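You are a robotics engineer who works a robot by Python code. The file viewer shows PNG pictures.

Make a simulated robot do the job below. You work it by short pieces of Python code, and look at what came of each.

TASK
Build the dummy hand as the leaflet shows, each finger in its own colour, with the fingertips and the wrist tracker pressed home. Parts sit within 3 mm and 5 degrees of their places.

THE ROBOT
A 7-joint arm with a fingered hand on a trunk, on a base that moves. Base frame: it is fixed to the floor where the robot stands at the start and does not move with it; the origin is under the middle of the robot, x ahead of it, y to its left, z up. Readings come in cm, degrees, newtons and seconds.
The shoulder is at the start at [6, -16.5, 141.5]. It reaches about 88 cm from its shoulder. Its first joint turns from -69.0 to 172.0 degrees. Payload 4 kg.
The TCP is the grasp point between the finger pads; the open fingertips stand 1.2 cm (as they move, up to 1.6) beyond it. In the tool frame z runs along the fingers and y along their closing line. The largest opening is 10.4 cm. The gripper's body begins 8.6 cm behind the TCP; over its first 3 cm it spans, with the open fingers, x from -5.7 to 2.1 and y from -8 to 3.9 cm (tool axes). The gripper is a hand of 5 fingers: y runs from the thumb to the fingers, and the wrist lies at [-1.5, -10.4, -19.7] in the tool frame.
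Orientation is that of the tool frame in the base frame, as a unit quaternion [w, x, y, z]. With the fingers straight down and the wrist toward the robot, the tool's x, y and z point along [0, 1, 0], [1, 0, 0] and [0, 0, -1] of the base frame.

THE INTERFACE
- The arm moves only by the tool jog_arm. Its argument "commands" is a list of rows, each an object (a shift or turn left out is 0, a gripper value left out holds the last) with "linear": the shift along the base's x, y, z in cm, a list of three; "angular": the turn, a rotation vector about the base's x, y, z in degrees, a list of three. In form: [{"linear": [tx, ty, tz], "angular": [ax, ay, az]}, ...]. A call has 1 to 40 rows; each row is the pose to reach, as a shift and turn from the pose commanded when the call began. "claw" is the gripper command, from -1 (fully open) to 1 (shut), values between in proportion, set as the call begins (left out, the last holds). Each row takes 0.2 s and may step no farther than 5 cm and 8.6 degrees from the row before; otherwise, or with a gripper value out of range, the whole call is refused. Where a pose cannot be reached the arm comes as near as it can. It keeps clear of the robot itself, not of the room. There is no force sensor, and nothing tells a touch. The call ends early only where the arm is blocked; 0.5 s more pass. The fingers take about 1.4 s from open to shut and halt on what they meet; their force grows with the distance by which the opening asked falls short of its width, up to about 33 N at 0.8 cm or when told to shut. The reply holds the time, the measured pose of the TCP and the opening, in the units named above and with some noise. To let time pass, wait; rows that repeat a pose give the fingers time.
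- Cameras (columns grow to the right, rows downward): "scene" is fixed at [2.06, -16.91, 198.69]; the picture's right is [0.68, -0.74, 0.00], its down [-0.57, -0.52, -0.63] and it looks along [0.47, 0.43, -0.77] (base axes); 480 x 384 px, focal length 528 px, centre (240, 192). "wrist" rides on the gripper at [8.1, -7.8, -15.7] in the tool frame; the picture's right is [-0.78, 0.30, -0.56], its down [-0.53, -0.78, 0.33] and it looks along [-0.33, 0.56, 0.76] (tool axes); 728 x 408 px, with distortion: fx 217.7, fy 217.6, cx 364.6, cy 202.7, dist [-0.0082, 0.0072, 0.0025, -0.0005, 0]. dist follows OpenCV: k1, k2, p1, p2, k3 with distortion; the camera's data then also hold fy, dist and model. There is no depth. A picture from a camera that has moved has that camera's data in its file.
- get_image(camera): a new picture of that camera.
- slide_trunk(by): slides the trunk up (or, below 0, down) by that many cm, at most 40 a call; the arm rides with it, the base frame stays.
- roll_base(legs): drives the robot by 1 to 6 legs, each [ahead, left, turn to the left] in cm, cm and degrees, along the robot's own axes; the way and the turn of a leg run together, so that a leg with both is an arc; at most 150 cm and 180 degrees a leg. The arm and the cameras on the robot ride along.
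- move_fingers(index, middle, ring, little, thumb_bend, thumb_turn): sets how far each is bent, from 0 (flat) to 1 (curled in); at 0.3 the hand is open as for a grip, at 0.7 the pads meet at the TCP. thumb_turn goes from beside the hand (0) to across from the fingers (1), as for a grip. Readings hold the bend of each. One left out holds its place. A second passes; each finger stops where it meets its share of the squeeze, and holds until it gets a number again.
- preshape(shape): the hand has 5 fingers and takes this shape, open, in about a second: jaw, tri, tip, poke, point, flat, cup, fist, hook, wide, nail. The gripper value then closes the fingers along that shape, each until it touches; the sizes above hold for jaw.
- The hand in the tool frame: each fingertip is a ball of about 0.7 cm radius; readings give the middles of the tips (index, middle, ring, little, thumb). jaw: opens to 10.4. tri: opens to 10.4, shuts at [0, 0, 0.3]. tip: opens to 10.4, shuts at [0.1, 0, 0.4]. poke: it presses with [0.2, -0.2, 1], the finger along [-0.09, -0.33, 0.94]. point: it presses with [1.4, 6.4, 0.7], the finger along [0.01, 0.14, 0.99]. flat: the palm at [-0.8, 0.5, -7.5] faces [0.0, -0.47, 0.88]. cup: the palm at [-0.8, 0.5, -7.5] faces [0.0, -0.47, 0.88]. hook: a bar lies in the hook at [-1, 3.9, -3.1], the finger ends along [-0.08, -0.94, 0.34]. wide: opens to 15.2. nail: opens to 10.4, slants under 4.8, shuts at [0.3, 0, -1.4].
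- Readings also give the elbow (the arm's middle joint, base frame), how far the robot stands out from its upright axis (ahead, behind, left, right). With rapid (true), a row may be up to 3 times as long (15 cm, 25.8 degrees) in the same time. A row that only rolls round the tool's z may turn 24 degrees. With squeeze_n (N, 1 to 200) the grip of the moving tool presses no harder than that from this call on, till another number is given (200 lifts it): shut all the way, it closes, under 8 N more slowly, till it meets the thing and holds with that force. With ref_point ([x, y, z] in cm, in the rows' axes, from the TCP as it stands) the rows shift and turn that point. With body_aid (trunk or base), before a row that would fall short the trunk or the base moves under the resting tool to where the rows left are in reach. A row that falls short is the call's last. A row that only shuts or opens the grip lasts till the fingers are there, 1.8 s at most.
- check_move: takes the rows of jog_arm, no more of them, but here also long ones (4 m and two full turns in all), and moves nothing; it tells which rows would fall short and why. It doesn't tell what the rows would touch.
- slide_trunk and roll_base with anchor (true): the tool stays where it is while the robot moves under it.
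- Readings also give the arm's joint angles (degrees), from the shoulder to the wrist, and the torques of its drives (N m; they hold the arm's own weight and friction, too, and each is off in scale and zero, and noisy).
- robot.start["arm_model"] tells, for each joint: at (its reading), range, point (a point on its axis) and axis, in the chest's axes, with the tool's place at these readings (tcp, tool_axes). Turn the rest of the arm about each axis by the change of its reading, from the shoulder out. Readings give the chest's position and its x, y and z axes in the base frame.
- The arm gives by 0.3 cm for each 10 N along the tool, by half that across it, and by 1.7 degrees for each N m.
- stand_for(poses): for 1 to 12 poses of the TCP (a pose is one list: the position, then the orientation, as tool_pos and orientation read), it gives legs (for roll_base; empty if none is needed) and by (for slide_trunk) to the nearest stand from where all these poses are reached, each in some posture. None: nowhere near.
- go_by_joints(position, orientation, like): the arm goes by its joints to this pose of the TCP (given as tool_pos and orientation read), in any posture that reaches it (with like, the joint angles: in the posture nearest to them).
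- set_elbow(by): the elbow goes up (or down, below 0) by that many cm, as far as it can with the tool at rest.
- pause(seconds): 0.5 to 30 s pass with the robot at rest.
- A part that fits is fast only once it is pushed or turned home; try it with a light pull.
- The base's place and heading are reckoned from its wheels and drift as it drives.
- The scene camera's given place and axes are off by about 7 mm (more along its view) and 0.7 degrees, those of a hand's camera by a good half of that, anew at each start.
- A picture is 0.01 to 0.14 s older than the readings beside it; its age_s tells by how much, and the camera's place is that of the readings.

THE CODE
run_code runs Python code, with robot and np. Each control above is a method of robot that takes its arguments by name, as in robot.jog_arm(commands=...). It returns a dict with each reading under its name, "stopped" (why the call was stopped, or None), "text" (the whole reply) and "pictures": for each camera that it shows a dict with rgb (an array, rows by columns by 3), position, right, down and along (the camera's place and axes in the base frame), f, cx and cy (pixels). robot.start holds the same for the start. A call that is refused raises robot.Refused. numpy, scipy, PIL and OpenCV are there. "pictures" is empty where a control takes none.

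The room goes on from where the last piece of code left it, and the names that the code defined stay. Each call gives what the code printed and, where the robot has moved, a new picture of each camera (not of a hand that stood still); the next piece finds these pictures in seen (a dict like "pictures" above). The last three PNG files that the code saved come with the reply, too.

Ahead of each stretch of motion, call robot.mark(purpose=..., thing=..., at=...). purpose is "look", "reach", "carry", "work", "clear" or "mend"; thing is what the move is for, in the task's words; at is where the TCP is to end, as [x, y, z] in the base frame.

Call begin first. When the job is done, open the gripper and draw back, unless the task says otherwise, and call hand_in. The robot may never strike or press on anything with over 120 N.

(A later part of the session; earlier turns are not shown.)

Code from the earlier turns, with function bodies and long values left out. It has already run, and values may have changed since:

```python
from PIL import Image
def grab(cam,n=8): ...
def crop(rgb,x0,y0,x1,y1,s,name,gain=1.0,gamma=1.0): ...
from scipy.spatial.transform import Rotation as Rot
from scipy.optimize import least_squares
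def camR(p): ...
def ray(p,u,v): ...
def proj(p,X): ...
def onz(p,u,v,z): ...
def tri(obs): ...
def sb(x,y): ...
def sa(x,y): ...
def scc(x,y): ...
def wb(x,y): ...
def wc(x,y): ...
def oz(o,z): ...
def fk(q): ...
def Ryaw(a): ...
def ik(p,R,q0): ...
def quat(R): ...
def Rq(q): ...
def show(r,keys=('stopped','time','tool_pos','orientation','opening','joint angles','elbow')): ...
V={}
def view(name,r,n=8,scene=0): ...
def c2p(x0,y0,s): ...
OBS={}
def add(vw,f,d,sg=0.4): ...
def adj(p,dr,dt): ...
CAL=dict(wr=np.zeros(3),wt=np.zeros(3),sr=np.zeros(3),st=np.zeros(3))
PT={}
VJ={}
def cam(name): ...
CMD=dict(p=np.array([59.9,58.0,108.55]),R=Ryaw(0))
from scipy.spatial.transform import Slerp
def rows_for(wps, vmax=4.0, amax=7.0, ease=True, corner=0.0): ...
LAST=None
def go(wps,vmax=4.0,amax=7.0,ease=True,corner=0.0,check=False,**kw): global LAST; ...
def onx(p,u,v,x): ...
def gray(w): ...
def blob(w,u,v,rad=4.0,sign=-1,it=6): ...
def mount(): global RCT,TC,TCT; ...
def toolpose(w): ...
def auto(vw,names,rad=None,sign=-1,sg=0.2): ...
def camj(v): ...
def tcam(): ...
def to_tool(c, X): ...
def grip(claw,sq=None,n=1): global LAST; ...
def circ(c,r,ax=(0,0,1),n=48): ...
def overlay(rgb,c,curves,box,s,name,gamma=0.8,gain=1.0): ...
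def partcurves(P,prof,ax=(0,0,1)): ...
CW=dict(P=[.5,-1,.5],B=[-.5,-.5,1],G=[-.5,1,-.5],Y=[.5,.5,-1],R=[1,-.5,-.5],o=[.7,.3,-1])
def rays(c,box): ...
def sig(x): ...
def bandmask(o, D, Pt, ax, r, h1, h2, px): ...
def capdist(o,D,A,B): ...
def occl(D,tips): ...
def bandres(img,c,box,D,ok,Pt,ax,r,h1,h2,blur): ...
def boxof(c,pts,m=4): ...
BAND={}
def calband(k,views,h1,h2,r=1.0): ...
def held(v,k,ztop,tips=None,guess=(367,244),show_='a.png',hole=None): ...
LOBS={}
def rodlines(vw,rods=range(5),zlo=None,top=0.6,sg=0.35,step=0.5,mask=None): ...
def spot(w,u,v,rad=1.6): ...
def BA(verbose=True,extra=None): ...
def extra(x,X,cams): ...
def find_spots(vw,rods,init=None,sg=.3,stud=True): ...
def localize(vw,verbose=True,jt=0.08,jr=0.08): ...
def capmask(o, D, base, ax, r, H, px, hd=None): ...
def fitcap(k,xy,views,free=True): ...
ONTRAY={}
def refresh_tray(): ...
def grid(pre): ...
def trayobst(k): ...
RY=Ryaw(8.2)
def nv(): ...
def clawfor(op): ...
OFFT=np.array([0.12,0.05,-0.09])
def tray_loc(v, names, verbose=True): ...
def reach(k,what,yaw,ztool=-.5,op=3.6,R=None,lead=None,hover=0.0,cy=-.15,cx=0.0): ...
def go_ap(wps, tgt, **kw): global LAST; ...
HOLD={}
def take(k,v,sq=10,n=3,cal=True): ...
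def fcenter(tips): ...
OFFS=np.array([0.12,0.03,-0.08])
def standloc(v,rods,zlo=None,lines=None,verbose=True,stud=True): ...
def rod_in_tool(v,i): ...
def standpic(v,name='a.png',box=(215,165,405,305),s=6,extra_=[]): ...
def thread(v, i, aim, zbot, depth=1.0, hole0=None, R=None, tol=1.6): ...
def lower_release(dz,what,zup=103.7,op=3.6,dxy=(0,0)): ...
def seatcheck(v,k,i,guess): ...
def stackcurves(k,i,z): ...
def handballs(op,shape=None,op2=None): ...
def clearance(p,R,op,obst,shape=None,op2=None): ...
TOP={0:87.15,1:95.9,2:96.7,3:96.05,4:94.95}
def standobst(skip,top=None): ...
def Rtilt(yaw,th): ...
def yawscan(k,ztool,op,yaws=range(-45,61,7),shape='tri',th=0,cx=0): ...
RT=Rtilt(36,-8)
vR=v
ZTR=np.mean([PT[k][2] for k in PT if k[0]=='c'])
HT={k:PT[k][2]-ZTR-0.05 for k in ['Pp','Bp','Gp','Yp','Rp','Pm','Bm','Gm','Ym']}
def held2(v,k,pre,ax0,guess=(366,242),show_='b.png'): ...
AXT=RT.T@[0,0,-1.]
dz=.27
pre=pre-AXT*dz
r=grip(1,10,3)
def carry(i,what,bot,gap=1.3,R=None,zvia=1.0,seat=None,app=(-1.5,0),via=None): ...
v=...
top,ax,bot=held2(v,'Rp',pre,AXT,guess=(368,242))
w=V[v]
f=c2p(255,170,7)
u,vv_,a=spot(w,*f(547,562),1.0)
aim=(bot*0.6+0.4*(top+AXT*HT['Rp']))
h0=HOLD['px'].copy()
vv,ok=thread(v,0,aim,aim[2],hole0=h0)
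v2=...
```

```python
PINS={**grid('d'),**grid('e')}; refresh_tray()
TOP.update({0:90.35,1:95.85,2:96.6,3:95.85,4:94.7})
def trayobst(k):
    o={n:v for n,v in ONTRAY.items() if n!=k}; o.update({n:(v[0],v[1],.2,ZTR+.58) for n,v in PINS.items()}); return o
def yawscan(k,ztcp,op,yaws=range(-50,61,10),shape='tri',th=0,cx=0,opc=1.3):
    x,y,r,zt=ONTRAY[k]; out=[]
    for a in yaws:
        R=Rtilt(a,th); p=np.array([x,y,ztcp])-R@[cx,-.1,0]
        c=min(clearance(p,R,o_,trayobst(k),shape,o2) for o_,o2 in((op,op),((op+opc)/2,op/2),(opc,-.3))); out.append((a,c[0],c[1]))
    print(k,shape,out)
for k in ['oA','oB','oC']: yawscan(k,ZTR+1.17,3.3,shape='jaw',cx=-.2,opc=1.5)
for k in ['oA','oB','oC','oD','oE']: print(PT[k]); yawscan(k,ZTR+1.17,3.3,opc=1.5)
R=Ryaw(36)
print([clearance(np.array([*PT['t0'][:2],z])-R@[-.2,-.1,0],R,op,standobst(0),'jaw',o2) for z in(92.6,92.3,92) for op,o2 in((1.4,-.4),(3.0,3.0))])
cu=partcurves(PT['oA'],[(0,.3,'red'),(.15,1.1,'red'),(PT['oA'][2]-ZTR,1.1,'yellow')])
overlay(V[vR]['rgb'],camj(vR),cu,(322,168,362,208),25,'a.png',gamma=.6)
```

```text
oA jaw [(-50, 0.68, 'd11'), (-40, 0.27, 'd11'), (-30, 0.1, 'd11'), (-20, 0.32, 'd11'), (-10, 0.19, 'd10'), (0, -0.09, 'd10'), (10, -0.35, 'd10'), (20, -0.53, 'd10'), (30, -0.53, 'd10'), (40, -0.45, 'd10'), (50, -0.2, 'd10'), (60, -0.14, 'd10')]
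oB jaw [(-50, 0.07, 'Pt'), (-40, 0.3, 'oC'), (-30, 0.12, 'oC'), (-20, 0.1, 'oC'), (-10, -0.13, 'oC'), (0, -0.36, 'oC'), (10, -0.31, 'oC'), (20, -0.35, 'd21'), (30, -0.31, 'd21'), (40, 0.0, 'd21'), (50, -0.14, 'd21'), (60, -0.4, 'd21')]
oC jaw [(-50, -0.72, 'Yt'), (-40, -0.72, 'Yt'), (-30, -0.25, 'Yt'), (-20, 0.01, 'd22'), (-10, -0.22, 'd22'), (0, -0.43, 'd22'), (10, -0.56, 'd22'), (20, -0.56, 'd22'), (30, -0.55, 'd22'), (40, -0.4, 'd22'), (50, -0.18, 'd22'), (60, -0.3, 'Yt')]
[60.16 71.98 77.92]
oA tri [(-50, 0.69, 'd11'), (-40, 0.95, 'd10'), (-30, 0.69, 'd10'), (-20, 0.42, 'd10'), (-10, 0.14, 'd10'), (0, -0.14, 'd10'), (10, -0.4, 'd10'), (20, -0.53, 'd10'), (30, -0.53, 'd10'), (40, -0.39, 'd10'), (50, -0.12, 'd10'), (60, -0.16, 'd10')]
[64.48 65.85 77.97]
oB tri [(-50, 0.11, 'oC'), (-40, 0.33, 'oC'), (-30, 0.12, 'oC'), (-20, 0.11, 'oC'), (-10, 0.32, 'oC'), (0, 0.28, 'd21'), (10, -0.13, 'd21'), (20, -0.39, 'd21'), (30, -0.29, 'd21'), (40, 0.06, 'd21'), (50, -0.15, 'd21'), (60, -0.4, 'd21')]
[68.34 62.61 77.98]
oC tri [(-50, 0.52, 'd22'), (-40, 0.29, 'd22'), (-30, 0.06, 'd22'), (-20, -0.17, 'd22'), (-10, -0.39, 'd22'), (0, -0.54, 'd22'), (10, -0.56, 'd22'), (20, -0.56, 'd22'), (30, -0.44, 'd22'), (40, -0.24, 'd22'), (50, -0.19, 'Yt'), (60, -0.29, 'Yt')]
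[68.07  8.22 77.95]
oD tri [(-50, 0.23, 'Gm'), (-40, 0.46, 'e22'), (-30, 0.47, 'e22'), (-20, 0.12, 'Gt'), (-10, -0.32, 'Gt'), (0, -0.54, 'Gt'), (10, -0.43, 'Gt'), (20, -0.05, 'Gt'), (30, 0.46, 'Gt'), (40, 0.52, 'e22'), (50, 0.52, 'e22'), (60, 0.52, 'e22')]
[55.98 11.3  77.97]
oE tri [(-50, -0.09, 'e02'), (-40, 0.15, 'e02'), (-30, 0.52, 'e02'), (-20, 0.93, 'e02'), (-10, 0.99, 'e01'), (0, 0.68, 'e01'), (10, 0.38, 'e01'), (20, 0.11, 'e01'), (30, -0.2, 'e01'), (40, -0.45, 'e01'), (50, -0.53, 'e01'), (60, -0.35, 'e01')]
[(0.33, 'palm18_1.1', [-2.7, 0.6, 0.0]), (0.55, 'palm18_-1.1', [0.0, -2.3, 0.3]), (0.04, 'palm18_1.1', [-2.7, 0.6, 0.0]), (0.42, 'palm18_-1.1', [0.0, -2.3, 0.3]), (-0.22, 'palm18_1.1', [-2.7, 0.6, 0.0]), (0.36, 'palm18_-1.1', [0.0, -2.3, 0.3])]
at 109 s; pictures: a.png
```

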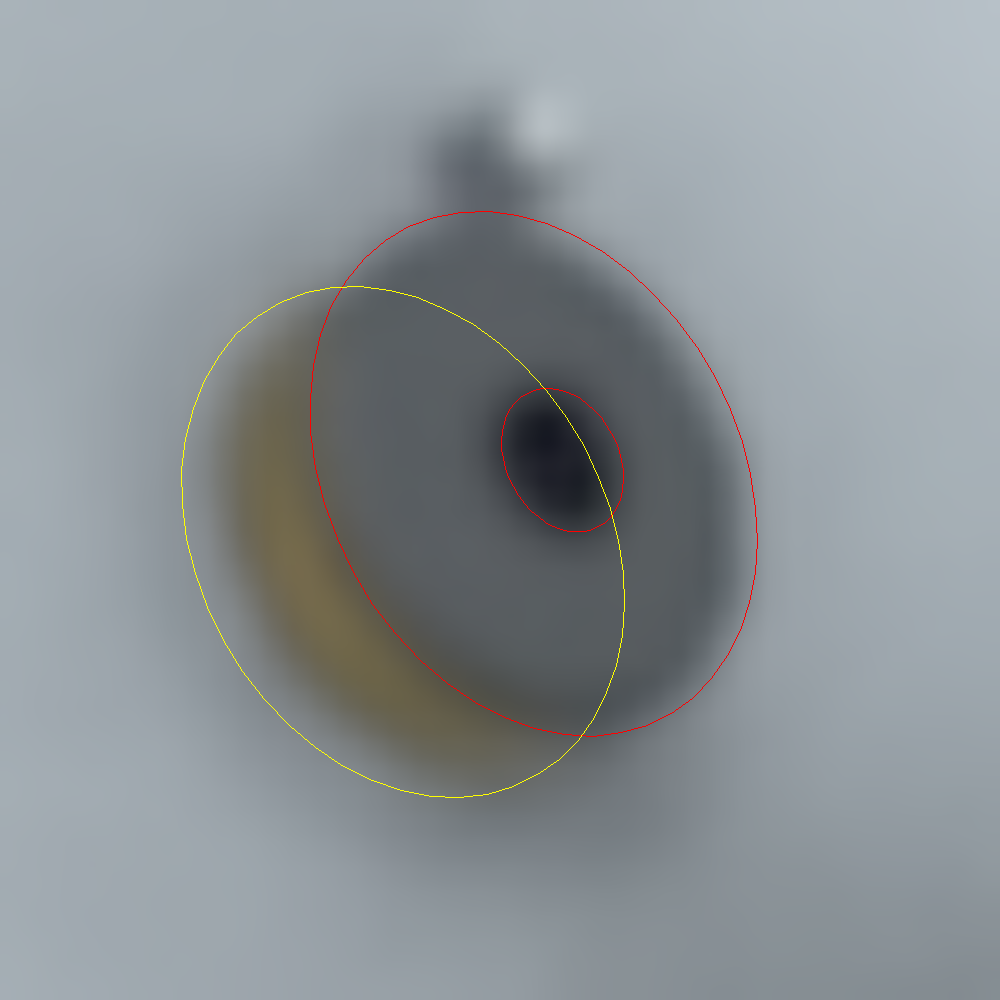

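```python
yawscan('oA',ZTR+1.17,3.3,yaws=range(-56,-10,4),shape='jaw',cx=-.2,opc=1.5); yawscan('oE',ZTR+1.17,3.3,yaws=range(-40,30,8),shape='jaw',cx=-.2,opc=1.5)
c=go([((80,72,97),RT),((60,72,84),Ryaw(-48)),((60,72,78.1),None)],check=True)
def reach(k,what,R,ztcp,op=3.4,lead=None,hover=0.0,cy=-.1,cx=0.0,zapp=84.0):
    x,y,r_,zt=ONTRAY[k]; tgt=np.array([x,y,ztcp])-R@[cx,cy,0]-OFFT
    robot.mark(purpose='reach',thing=what,at=tgt.round(1).tolist())
    p0=CMD['p']; wps=[]
    if lead is None and p0[0]>80: wps.append(((79,p0[1]+np.clip((y-p0[1])*.15,-6,6),p0[2]-.3),Slerp([0,1],Rot.from_matrix([CMD['R'],R]))(.15).as_matrix()))
    elif lead: wps+=lead
    wps+=[(np.array([*tgt[:2],max(tgt[2]+5,zapp)]),R),(tgt+[0,0,max(hover,1.8)],None)]
    r=go(wps,corner=.55,claw=clawfor(op),squeeze_n=200) if hover else go_ap(wps,tgt,claw=clawfor(op),squeeze_n=200)
    v=nv(); view(v,r,n=8); return v
```

```text
oA jaw [(-56, 0.6, 'd11'), (-52, 0.65, 'd11'), (-48, 0.6, 'd11'), (-44, 0.43, 'd11'), (-40, 0.27, 'd11'), (-36, 0.16, 'd11'), (-32, 0.1, 'd11'), (-28, 0.11, 'd11'), (-24, 0.19, 'd11'), (-20, 0.32, 'd11'), (-16, 0.36, 'd10'), (-12, 0.25, 'd10')]
oE jaw [(-40, 0.1, 'e02'), (-32, -0.12, 'e02'), (-24, -0.13, 'e02'), (-16, -0.1, 'e02'), (-8, 0.0, 'e02'), (0, 0.13, 'e02'), (8, 0.18, 'e02'), (16, 0.29, 'e01'), (24, 0.09, 'e01')]
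every row is in reach
fingertips at the last pose, as now bent (base frame): [[62.0, 70.9, 77.7], [60.8, 69.6, 77.7], [59.6, 68.6, 78.1], [58.7, 67.3, 79.3], [58.5, 73.8, 77.7]]
at 109 s; pictures: scene, wrist
```

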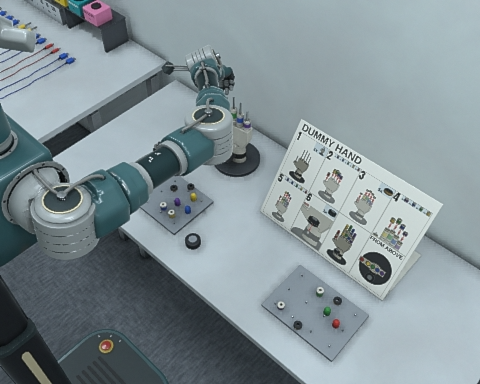

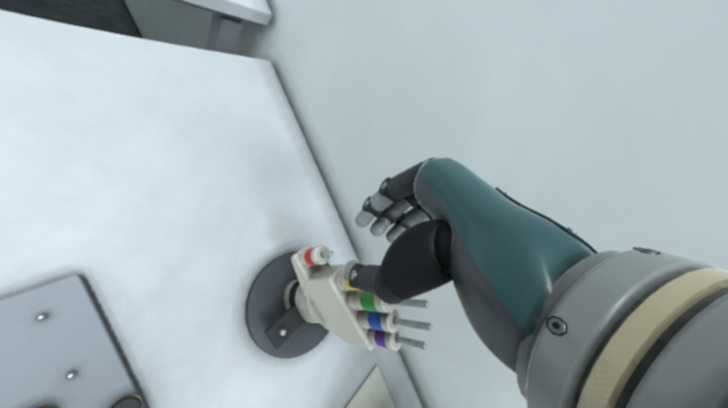

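```python
def pathclear(wps,op,obst,op2=None,corner=.55,skip=0):
    rows,_,_=rows_for(wps,1.0,2.0,False,corner*4); best=(9,)
    for j,row in enumerate(rows[skip:]):
        p=CMD['p']+row['linear']; R=Rot.from_rotvec(np.radians(row['angular'])).as_matrix()@CMD['R']
        near={k:o for k,o in obst.items() if abs(o[0]-p[0])<12 and abs(o[1]-p[1])<12}
        c=clearance(p+OFFS,R,op,near,None,op2)
        if c[0]<best[0]: best=(*c,p.round(1).tolist())
    return best
lead=[(CMD['p']+[-1.5,1.8,1.0],RT),(np.array([79,72,98.]),Rtilt(25,-6))]
print(pathclear(lead+[((60,72,84),Ryaw(-50))],3.3,standobst(-1)))
v=reach('oA','ring for the thumb',Ryaw(-50),ZTR+1.17,op=3.3,lead=lead,hover=1.4,cx=-.2)
w=V[v]; c=cam(v)
print(proj(c,PT['oA']),blob(w,*proj(c,PT['oA'])[0],5))
cu=partcurves(PT['oA'],[(0,.3,'red'),(.2,1.05,'red')])+[(np.array([p]),'yellow') for k,p in PINS.items() if k[0]=='d']
overlay(w['rgb'],c,cu,(270,150,450,330),7,'a.png',gamma=.7)
```

```text
(2.74, 'stack1', [0.0, -2.5, 0.3], [85.1, 69.3, 97.9])
t 112.5 pos [60.28, 71.98, 79.93] err [ 0.03 -0.    0.01] rot err [-0.18 -0.19 -0.01] q [  51.  -13.  -94.   64.   25. -104.  132.] elb [ 47.  49. 107.]
[[350.08 248.62]] (np.float64(351.470197153854), np.float64(248.72598972113835))
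at 113 s; pictures: scene, wrist, a.png
```

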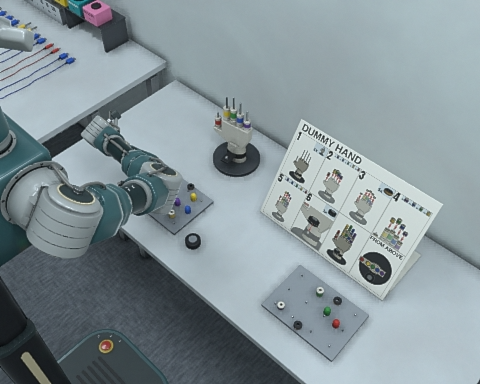

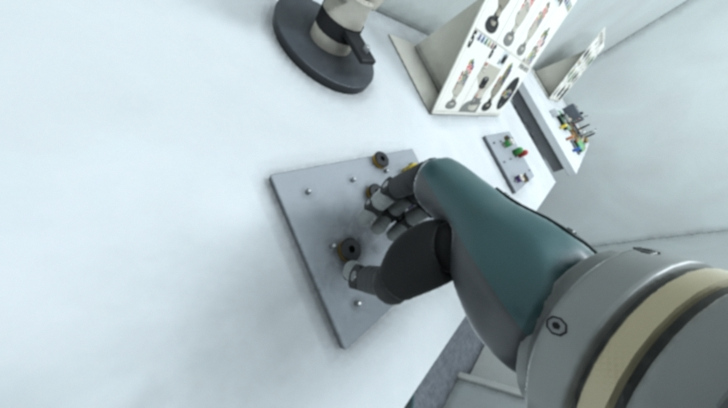

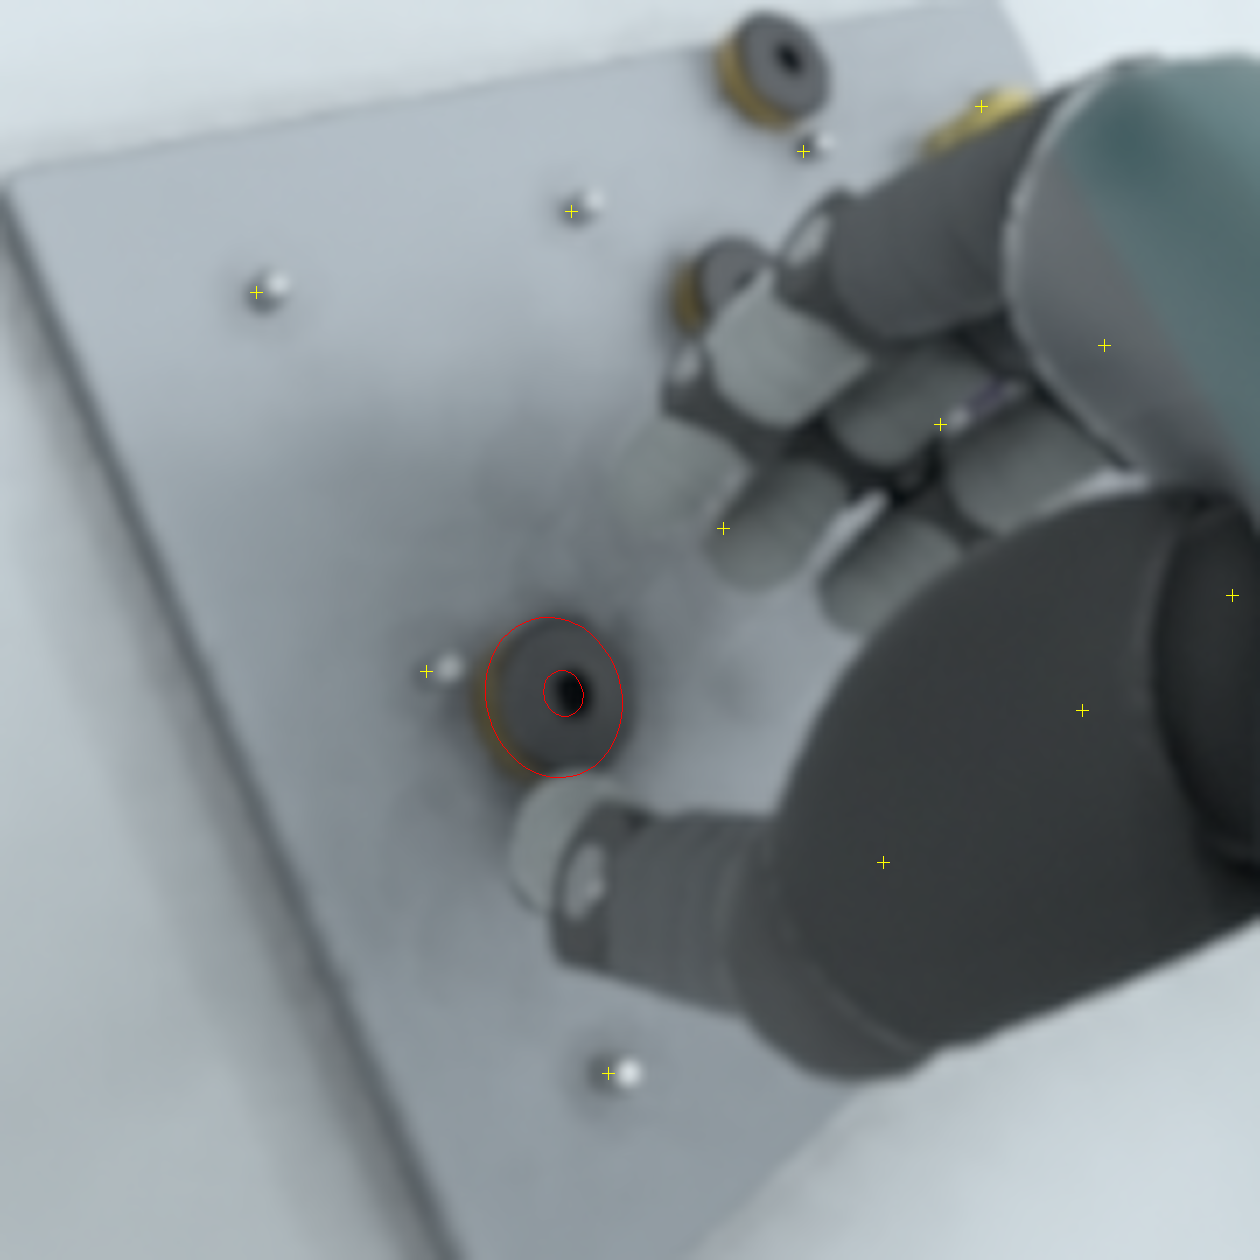

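```python
vA=v
tray_loc(v,['oA','oC'],False); f=c2p(270,150,7); add(v,f,dict(cL2=(8,182)),.6)
sd=BA(extra=extra,verbose=False); refresh_tray(); ZTR=np.mean([PT[k][2] for k in PT if k[0]=='c']); print(np.degrees(CAL['wr']),CAL['wt'],ZTR,PT['oA'],PT['oC'],VJ[v])
def settle(v,k,want):
    cur=to_tool(camj(v),PT[k] if k in PT else k)[0]; d=CMD['R']@(cur-np.array(want)); print('now',cur,'move',d)
    r=go([(CMD['p']+d*[1,1,.45],None),(CMD['p']+d,None)],vmax=.7,ease=False); v2=nv(); view(v2,r,n=8); print('tips',r['fingertips']); return v2
zr=1.15-(PT['oA'][2]-ZTR); print('hole z in tool',zr)
v=settle(v,'oA',(-.2,-.08,zr))
tray_loc(v,['oA','oC']); pre=to_tool(camj(v),PT['oA'])[0]; print(pre)
r=grip(1,10,3); del ONTRAY['oA']; v2=nv(); view(v2,r,n=8); print(r['fingertips'])
AX0=np.array([0,0,1.])
top,ax,bot=held2(v2,'oA',pre,AX0,guess=proj(tcam(),pre)[0])
def ringpic(v,top,name,ax=AX0): overlay(V[v]['rgb'],tcam(),[(circ(top+ax*h,rr,ax),col) for h,rr,col in[(0,.3,'red'),(.2,1.05,'red'),(1.05,1.05,'yellow')]],(332,215,400,275),14,name,gamma=.55)
ringpic(v,pre,'a.png'); ringpic(v2,top,'b.png')
```

```text
[-0.2  -0.29  0.07] [-0.11  0.15  0.4 ] 76.89126799556836 [60.09 71.95 77.97] [68.3  62.61 78.  ] [ 0.    0.   -0.   -0.04  0.01 -0.02]
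hole z in tool 0.07194427809675963
now [-0.06 -0.2   1.91] move [ 0.03  0.18 -1.84]
t 113.4 pos [60.31, 72.18, 78.27] err [0.02 0.02 0.19] rot err [-0.32 -0.12  0.13] q [  49.  -14.  -95.   61.   24. -102.  132.] elb [ 46.  49. 107.]
tips [[0.6, 2.39, 0.46], [-1.06, 2.38, 0.42], [-2.67, 2.33, 0.01], [-4.18, 2.59, -1.15], [-0.11, -2.45, 0.3]]
loc v40 [-0.01 -0.   -0.02] [-0.03 -0.03 -0.02] {'oA': [-0.2, 0.0], 'oC': [0.2, -0.0]} lines 0
[-0.18 -0.02  0.24]
t 114.5 None open 1.47 tips [[0.59, 1.33, 0.4], [-1.08, 1.32, 0.41], [0.0, -1.65, 0.27]] [60.33, 72.19, 78.27]
[[0.59, 1.33, 0.4], [-1.08, 1.32, 0.41], [-2.85, 0.88, 0.08], [-4.35, 0.91, -1.21], [0.0, -1.65, 0.27]]
v41 hole px [362.66 246.23] top [-0.2  -0.21  0.24]
at 115 s; pictures: scene, wrist, a.png, b.png
```

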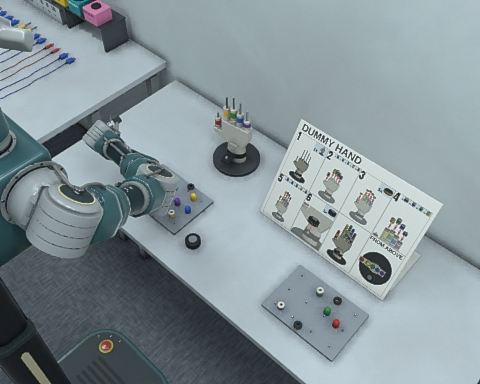

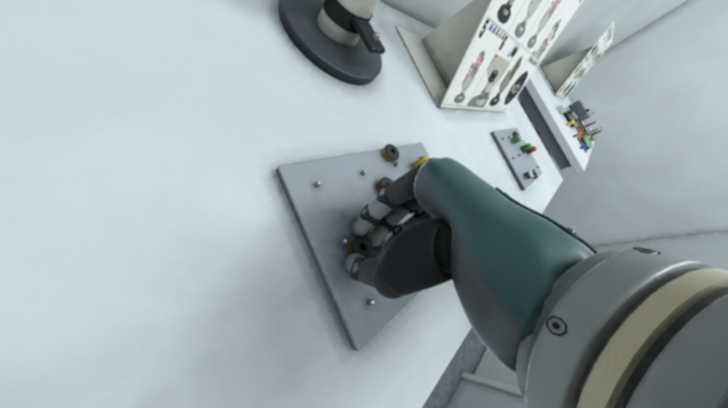

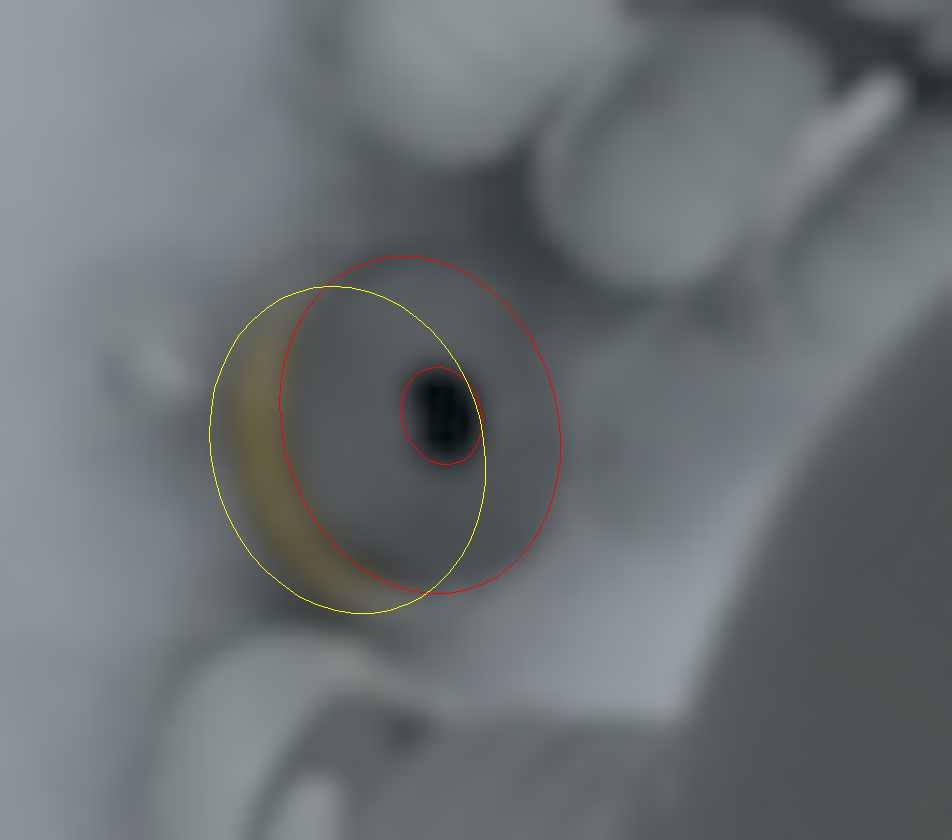

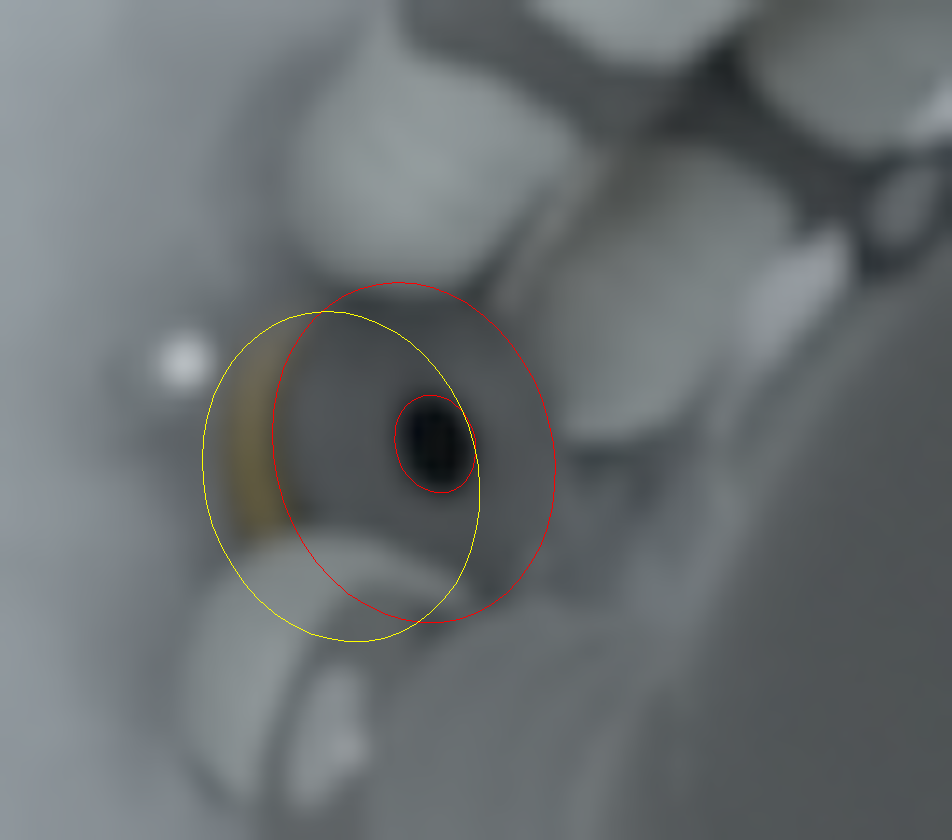

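```python
robot.mark(purpose='carry',thing='ring onto the thumb rod',at=[85.8,68.4,92.4])
r=go([(CMD['p']+[0,0,5],None)],vmax=1.6); v3=nv(); view(v3,r,n=8); print(r['fingertips'],r['opening'])
top,ax,bot=held2(v3,'oA',pre,AX0,guess=HOLD['px']); ringpic(v3,top,'a.png')
```

```text
t 116.4 pos [60.43, 72.13, 83.08] err [ 0.14 -0.03 -0.  ] rot err [ 0.07  0.15 -0.12] q [  52.  -12.  -91.   69.   26. -109.  131.] elb [ 47.  48. 108.]
[[0.59, 1.33, 0.4], [-1.1, 1.31, 0.35], [-2.7, 0.79, -0.03], [-4.35, 0.91, -1.21], [0.06, -1.35, 0.15]] 1.42
v42 hole px [363.86 243.16] top [-0.22  0.1   0.24]
at 116 s; pictures: scene, wrist, a.png
```

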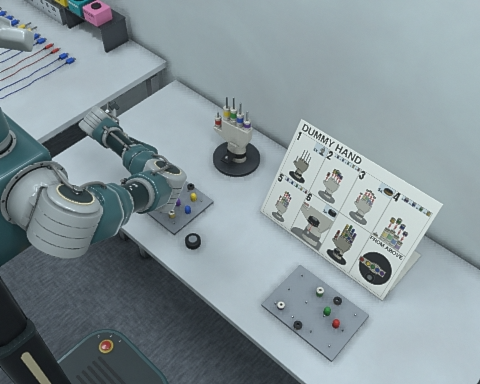

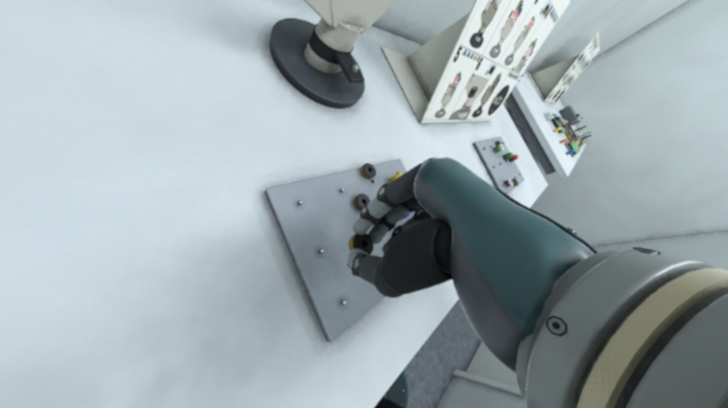

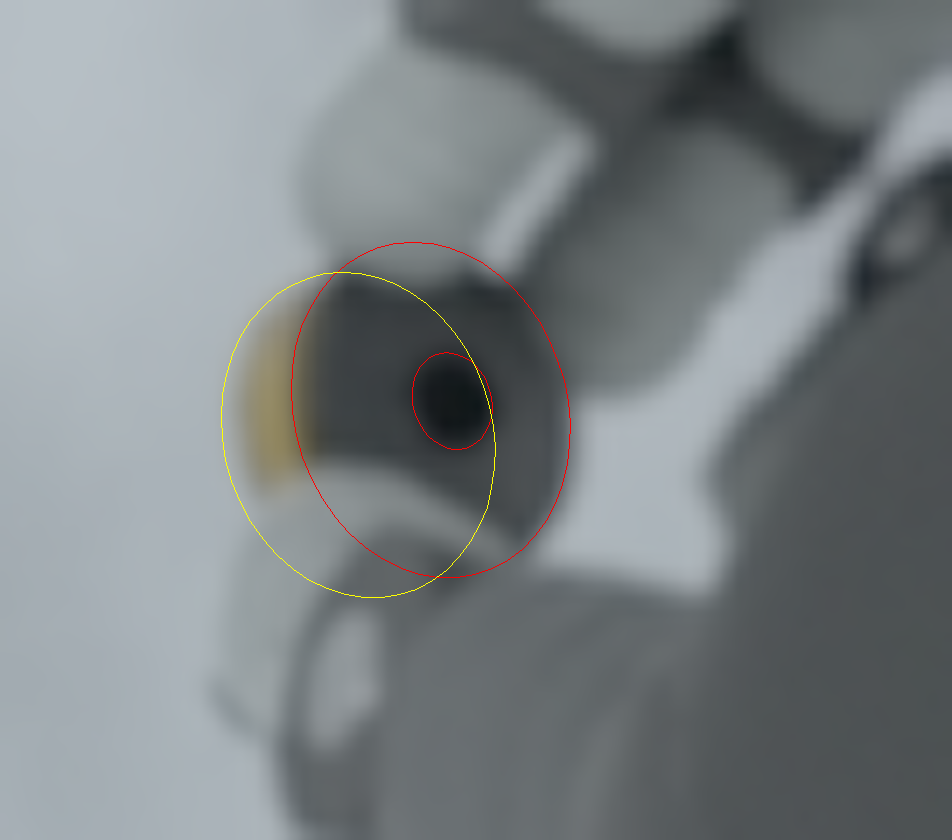

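```python
def carry(i,what,bot,gap=1.3,R=None,zvia=1.0,seat=None,app=(-1.5,0),via=None,lift=5.5,op=1.3,mark=True):
    R=RY if R is None else R
    tip=PT['t%d'%i]+[0,0,.1]; tgt=tip+[0,0,gap]-R@np.array(bot)-OFFS
    if mark: robot.mark(purpose='carry',thing=what,at=[round(tgt[0],1),round(tgt[1],1),round(seat or tgt[2]-4,1)])
    p0=CMD['p'].copy(); via=np.array([79.5,tgt[1]+np.clip((p0[1]-tgt[1])*.15,-6,6)-1,tgt[2]+zvia-.5]) if via is None else np.array(via)
    Rv=Slerp([0,1],Rot.from_matrix([CMD['R'],R]))(.9).as_matrix()
    wps=([(p0+[0,0,lift],None)] if lift else [])+[(via,Rv),(tgt+[app[0],app[1],zvia*.5],R),(tgt,R)]
    c=pathclear(wps,op,standobst(-1),-.3); print('path clearance',c); assert c[0]>.2
    r=go(wps,corner=.5)
    v=nv(); view(v,r,n=8); print('tips',r['fingertips']); return v
def standloc2(v,spots,lines,zlo=None,verbose=True):
    # stud first, then rod lines, then tip highlights close to their predicted places
    w=V[v]; VJ.pop(v,None); LOBS.pop(v,None); c=cam(v); OBS[v]={}
    p=proj(c,PT['stud'])[0]
    if 6<p[0]<720 and 6<p[1]<400: OBS[v]['stud']=(*blob(w,*p,5,1),.5); localize(v,False)
    else: OBS[v]['stud']=(*p,50)
    zlo=zlo or {i:TOP[i]+1.0 for i in range(5)}
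    rodlines(v,rods=lines,zlo=zlo,step=.35); localize(v,False)
    for i in spots:
        p=proj(camj(v),PT['h%d'%i])[0]; u,vv,a=spot(w,*p,1.3)
        if a>2.5 and max(abs(u-p[0]),abs(vv-p[1]))<1.25: OBS[v]['h%d'%i]=(u,vv,.3)
        else: print('no spot',i,a,u-p[0],vv-p[1])
    localize(v,False); rodlines(v,rods=lines,zlo=zlo,step=.35); localize(v,verbose)
R38=Ryaw(38)
v=carry(0,'ring onto the thumb rod',bot,gap=2.0,R=R38,seat=92.4,app=(-1.2,1.2),via=(78.5,73,96),lift=0,mark=False)
top,ax,bot=held2(v,'oA',pre,AX0,guess=HOLD['px']); ringpic(v,top,'b.png')
standloc2(v,[0],[2,3,4]); print('rod',rod_in_tool(v,0),'raw',to_tool(cam(v),PT['t0']+[0,0,.1]))
standpic(v,box=(285,215,460,375),s=7,extra_=[(np.array([PT['h%d'%i]]),'yellow') for i in range(5)])
```

```text
path clearance (0.4, 'stack1', [-2.7, 0.6, 0.0], [85.5, 68.3, 95.3])
t 120.9 pos [85.53, 68.25, 95.31] err [ 0.01 -0.03 -0.03] rot err [ 0.    0.   -0.21] q [ 75.   3. -85.  49.  69. -47.  12.] elb [ 55.  39. 119.]
tips [[0.59, 1.33, 0.4], [-1.15, 1.3, 0.37], [-2.7, 0.79, -0.03], [-4.35, 0.91, -1.21], [0.08, -1.46, 0.18]]
v43 hole px [364.42 243.38] top [-0.27  0.11  0.24]
loc v43 [-0.07  0.03 -0.02] [-0.02 -0.    0.01] {'stud': [-0.2, -0.1], 'h0': [-0.1, -0.5]} lines 18
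rod [-0.2   0.22  3.26] raw [[-0.16  0.24  3.28]]
at 121 s; pictures: scene, wrist, b.png, a.png
```

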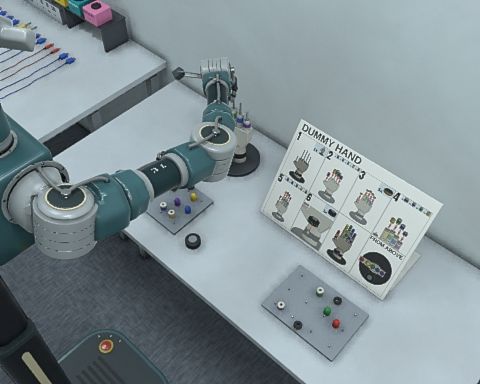

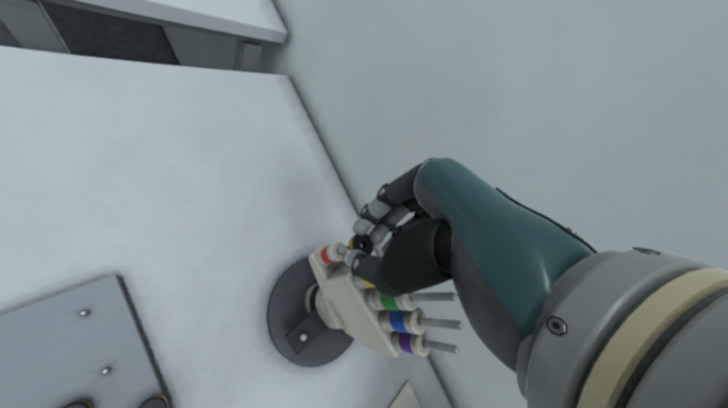

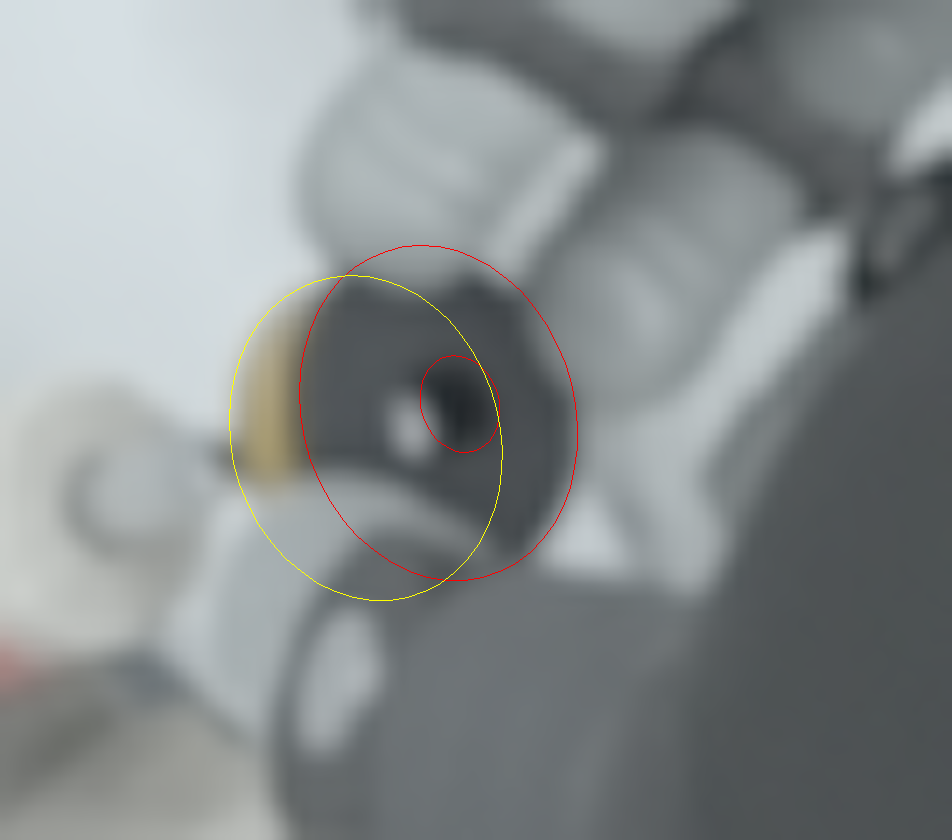

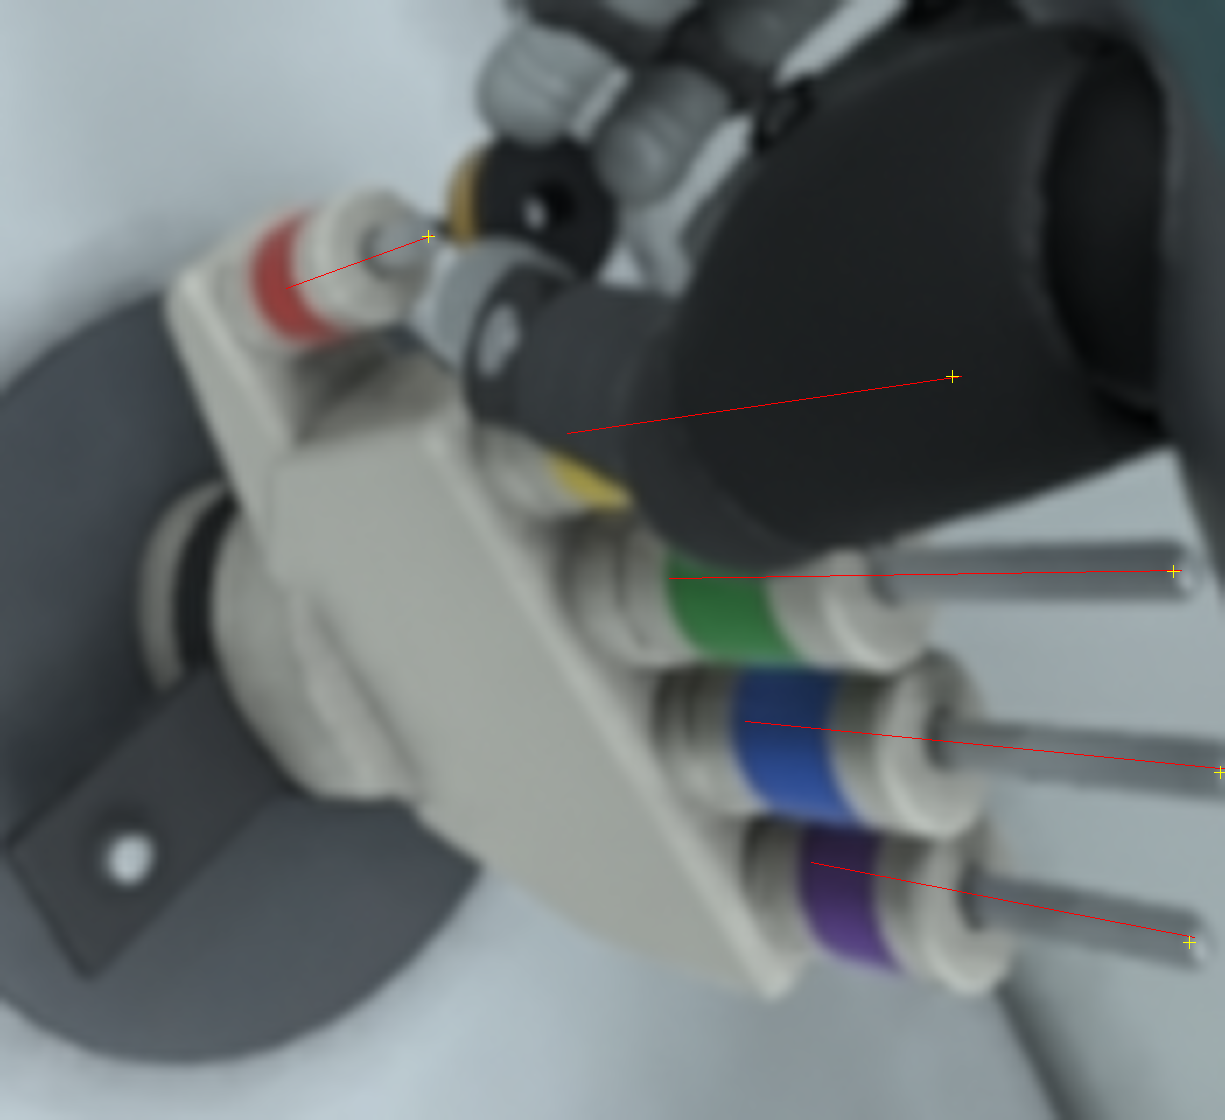

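```python
ims=[crop(V[k]['rgb'],343,226,383,262,16,None,gamma=.5) for k in ('v40','v41','v42','v43')]
W_=Image.new('RGB',(1280,1152))
for j,im in enumerate(ims): W_.paste(im,((j%2)*640,(j//2)*576))
W_.save('a.png')
```

```text
at 121 s; pictures: a.png
```

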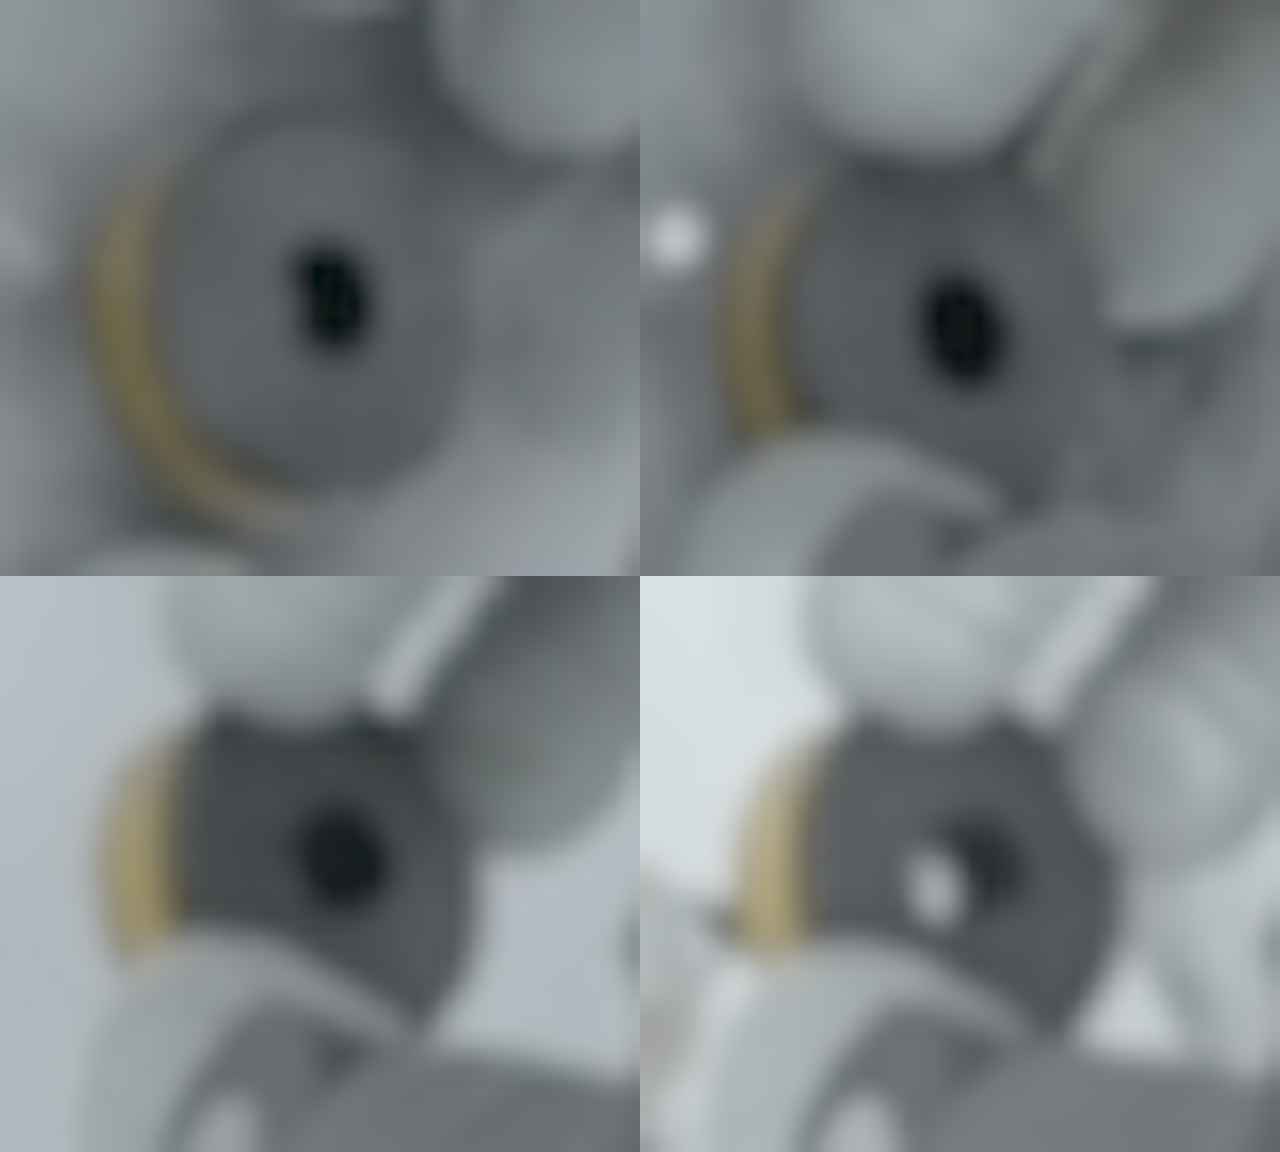

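```python
vv,ok=thread(v,0,(-0.22,0.10),1.3,depth=1.1)
print(LAST['fingertips'])
ims=[crop(V[k]['rgb'],323,216,403,276,8,None,gamma=.6) for k in (v,vv)]
W_=Image.new('RGB',(1280,480))
for j,im in enumerate(ims): W_.paste(im,(j*640,0))
W_.save('a.png')
```

```text
corr [ 0.08  0.09 -1.96]
t 122.5 pos [85.75, 68.31, 92.18] err [ 0.14 -0.06 -0.1 ] rot err [ 0.1  -0.05 -0.05] q [ 72.   1. -85.  44.  69. -44.   9.] elb [ 54.  40. 118.]
tips [[0.59, 1.33, 0.4], [-1.15, 1.3, 0.37], [-0.1, -1.51, 0.21]] [30.19, -0.52, 5.74, 0.49, 0.06, 0.68, 0.01]
[[0.59, 1.33, 0.4], [-1.15, 1.3, 0.37], [-2.7, 0.79, -0.03], [-4.35, 0.91, -1.21], [-0.1, -1.51, 0.21]]
at 122 s; pictures: scene, wrist, a.png
```

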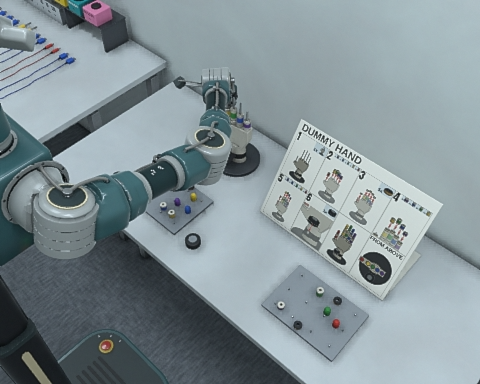

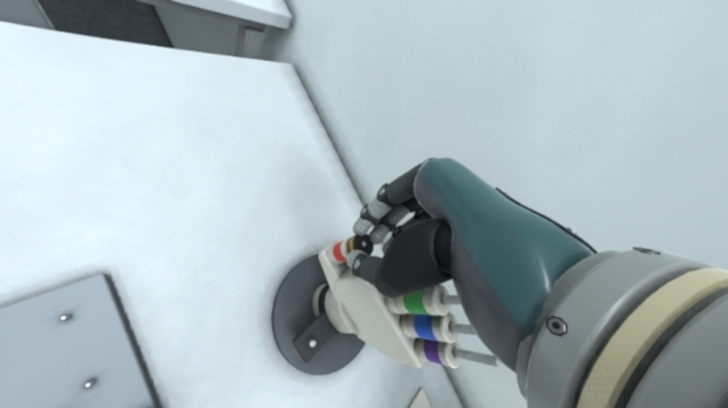

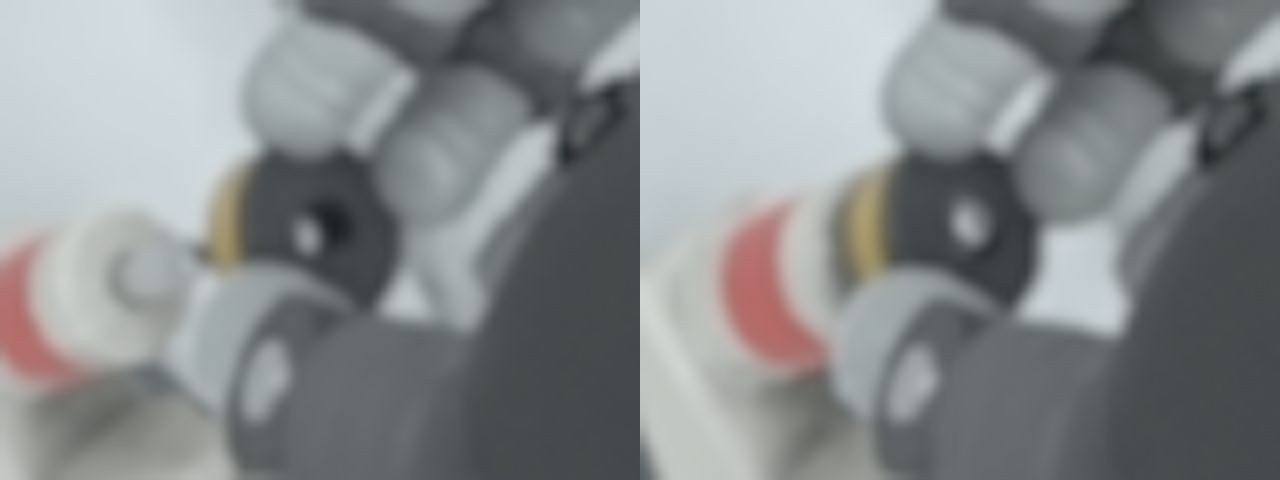

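```python
robot.mark(purpose='clear',thing='ring on the thumb',at=[85.6,68.4,96.5])
grip(clawfor(3.1),200)
r=go([(CMD['p']+[0,0,4],None)],vmax=2.5); v2=nv(); view(v2,r,n=6)
crop(V[v2]['rgb'],285,215,460,375,7,'a.png',gamma=.8)
TOP[0]=91.2
yawscan('oC',ZTR+1.2,3.2,yaws=range(-70,-29,5),opc=1.4)
lead=[(CMD['p']+[-1.5,1.8,.8],R38),(np.array([79,71.5,96.]),Ryaw(22))]
tg=np.array([*PT['oC'][:2],85.])
print(pathclear(lead+[(tg,Ryaw(-50))],3.1,standobst(-1)))
c=go(lead+[(tg,Ryaw(-50)),(tg-[0,0,7],None)],check=True)
```

```text
t 123.8 None open 3.17 tips [[0.59, 2.1, 0.38], [-1.1, 2.31, 0.44], [0.02, -2.25, 0.33]] [85.77, 68.27, 92.18]
t 125.1 pos [85.56, 68.31, 96.28] err [-0.05 -0.06 -0.  ] rot err [ 0.1  -0.05 -0.1 ] q [ 76.   3. -85.  49.  69. -47.  12.] elb [ 54.  39. 120.]
oC tri [(-70, 0.89, 'd22'), (-65, 0.79, 'd22'), (-60, 0.69, 'd22'), (-55, 0.59, 'd22'), (-50, 0.49, 'd22'), (-45, 0.38, 'd22'), (-40, 0.27, 'd22'), (-35, 0.16, 'd22'), (-30, 0.05, 'd22')]
(2.16, 'stack1', [0.0, -2.4, 0.3], [85.0, 69.1, 96.6])
every row is in reach
fingertips at the last pose, as now bent (base frame): [[70.3, 61.3, 77.6], [69.0, 60.1, 77.6], [67.7, 59.0, 77.9], [66.7, 57.9, 79.1], [66.9, 64.4, 77.7]]
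at 125 s; pictures: scene, wrist, a.png
```

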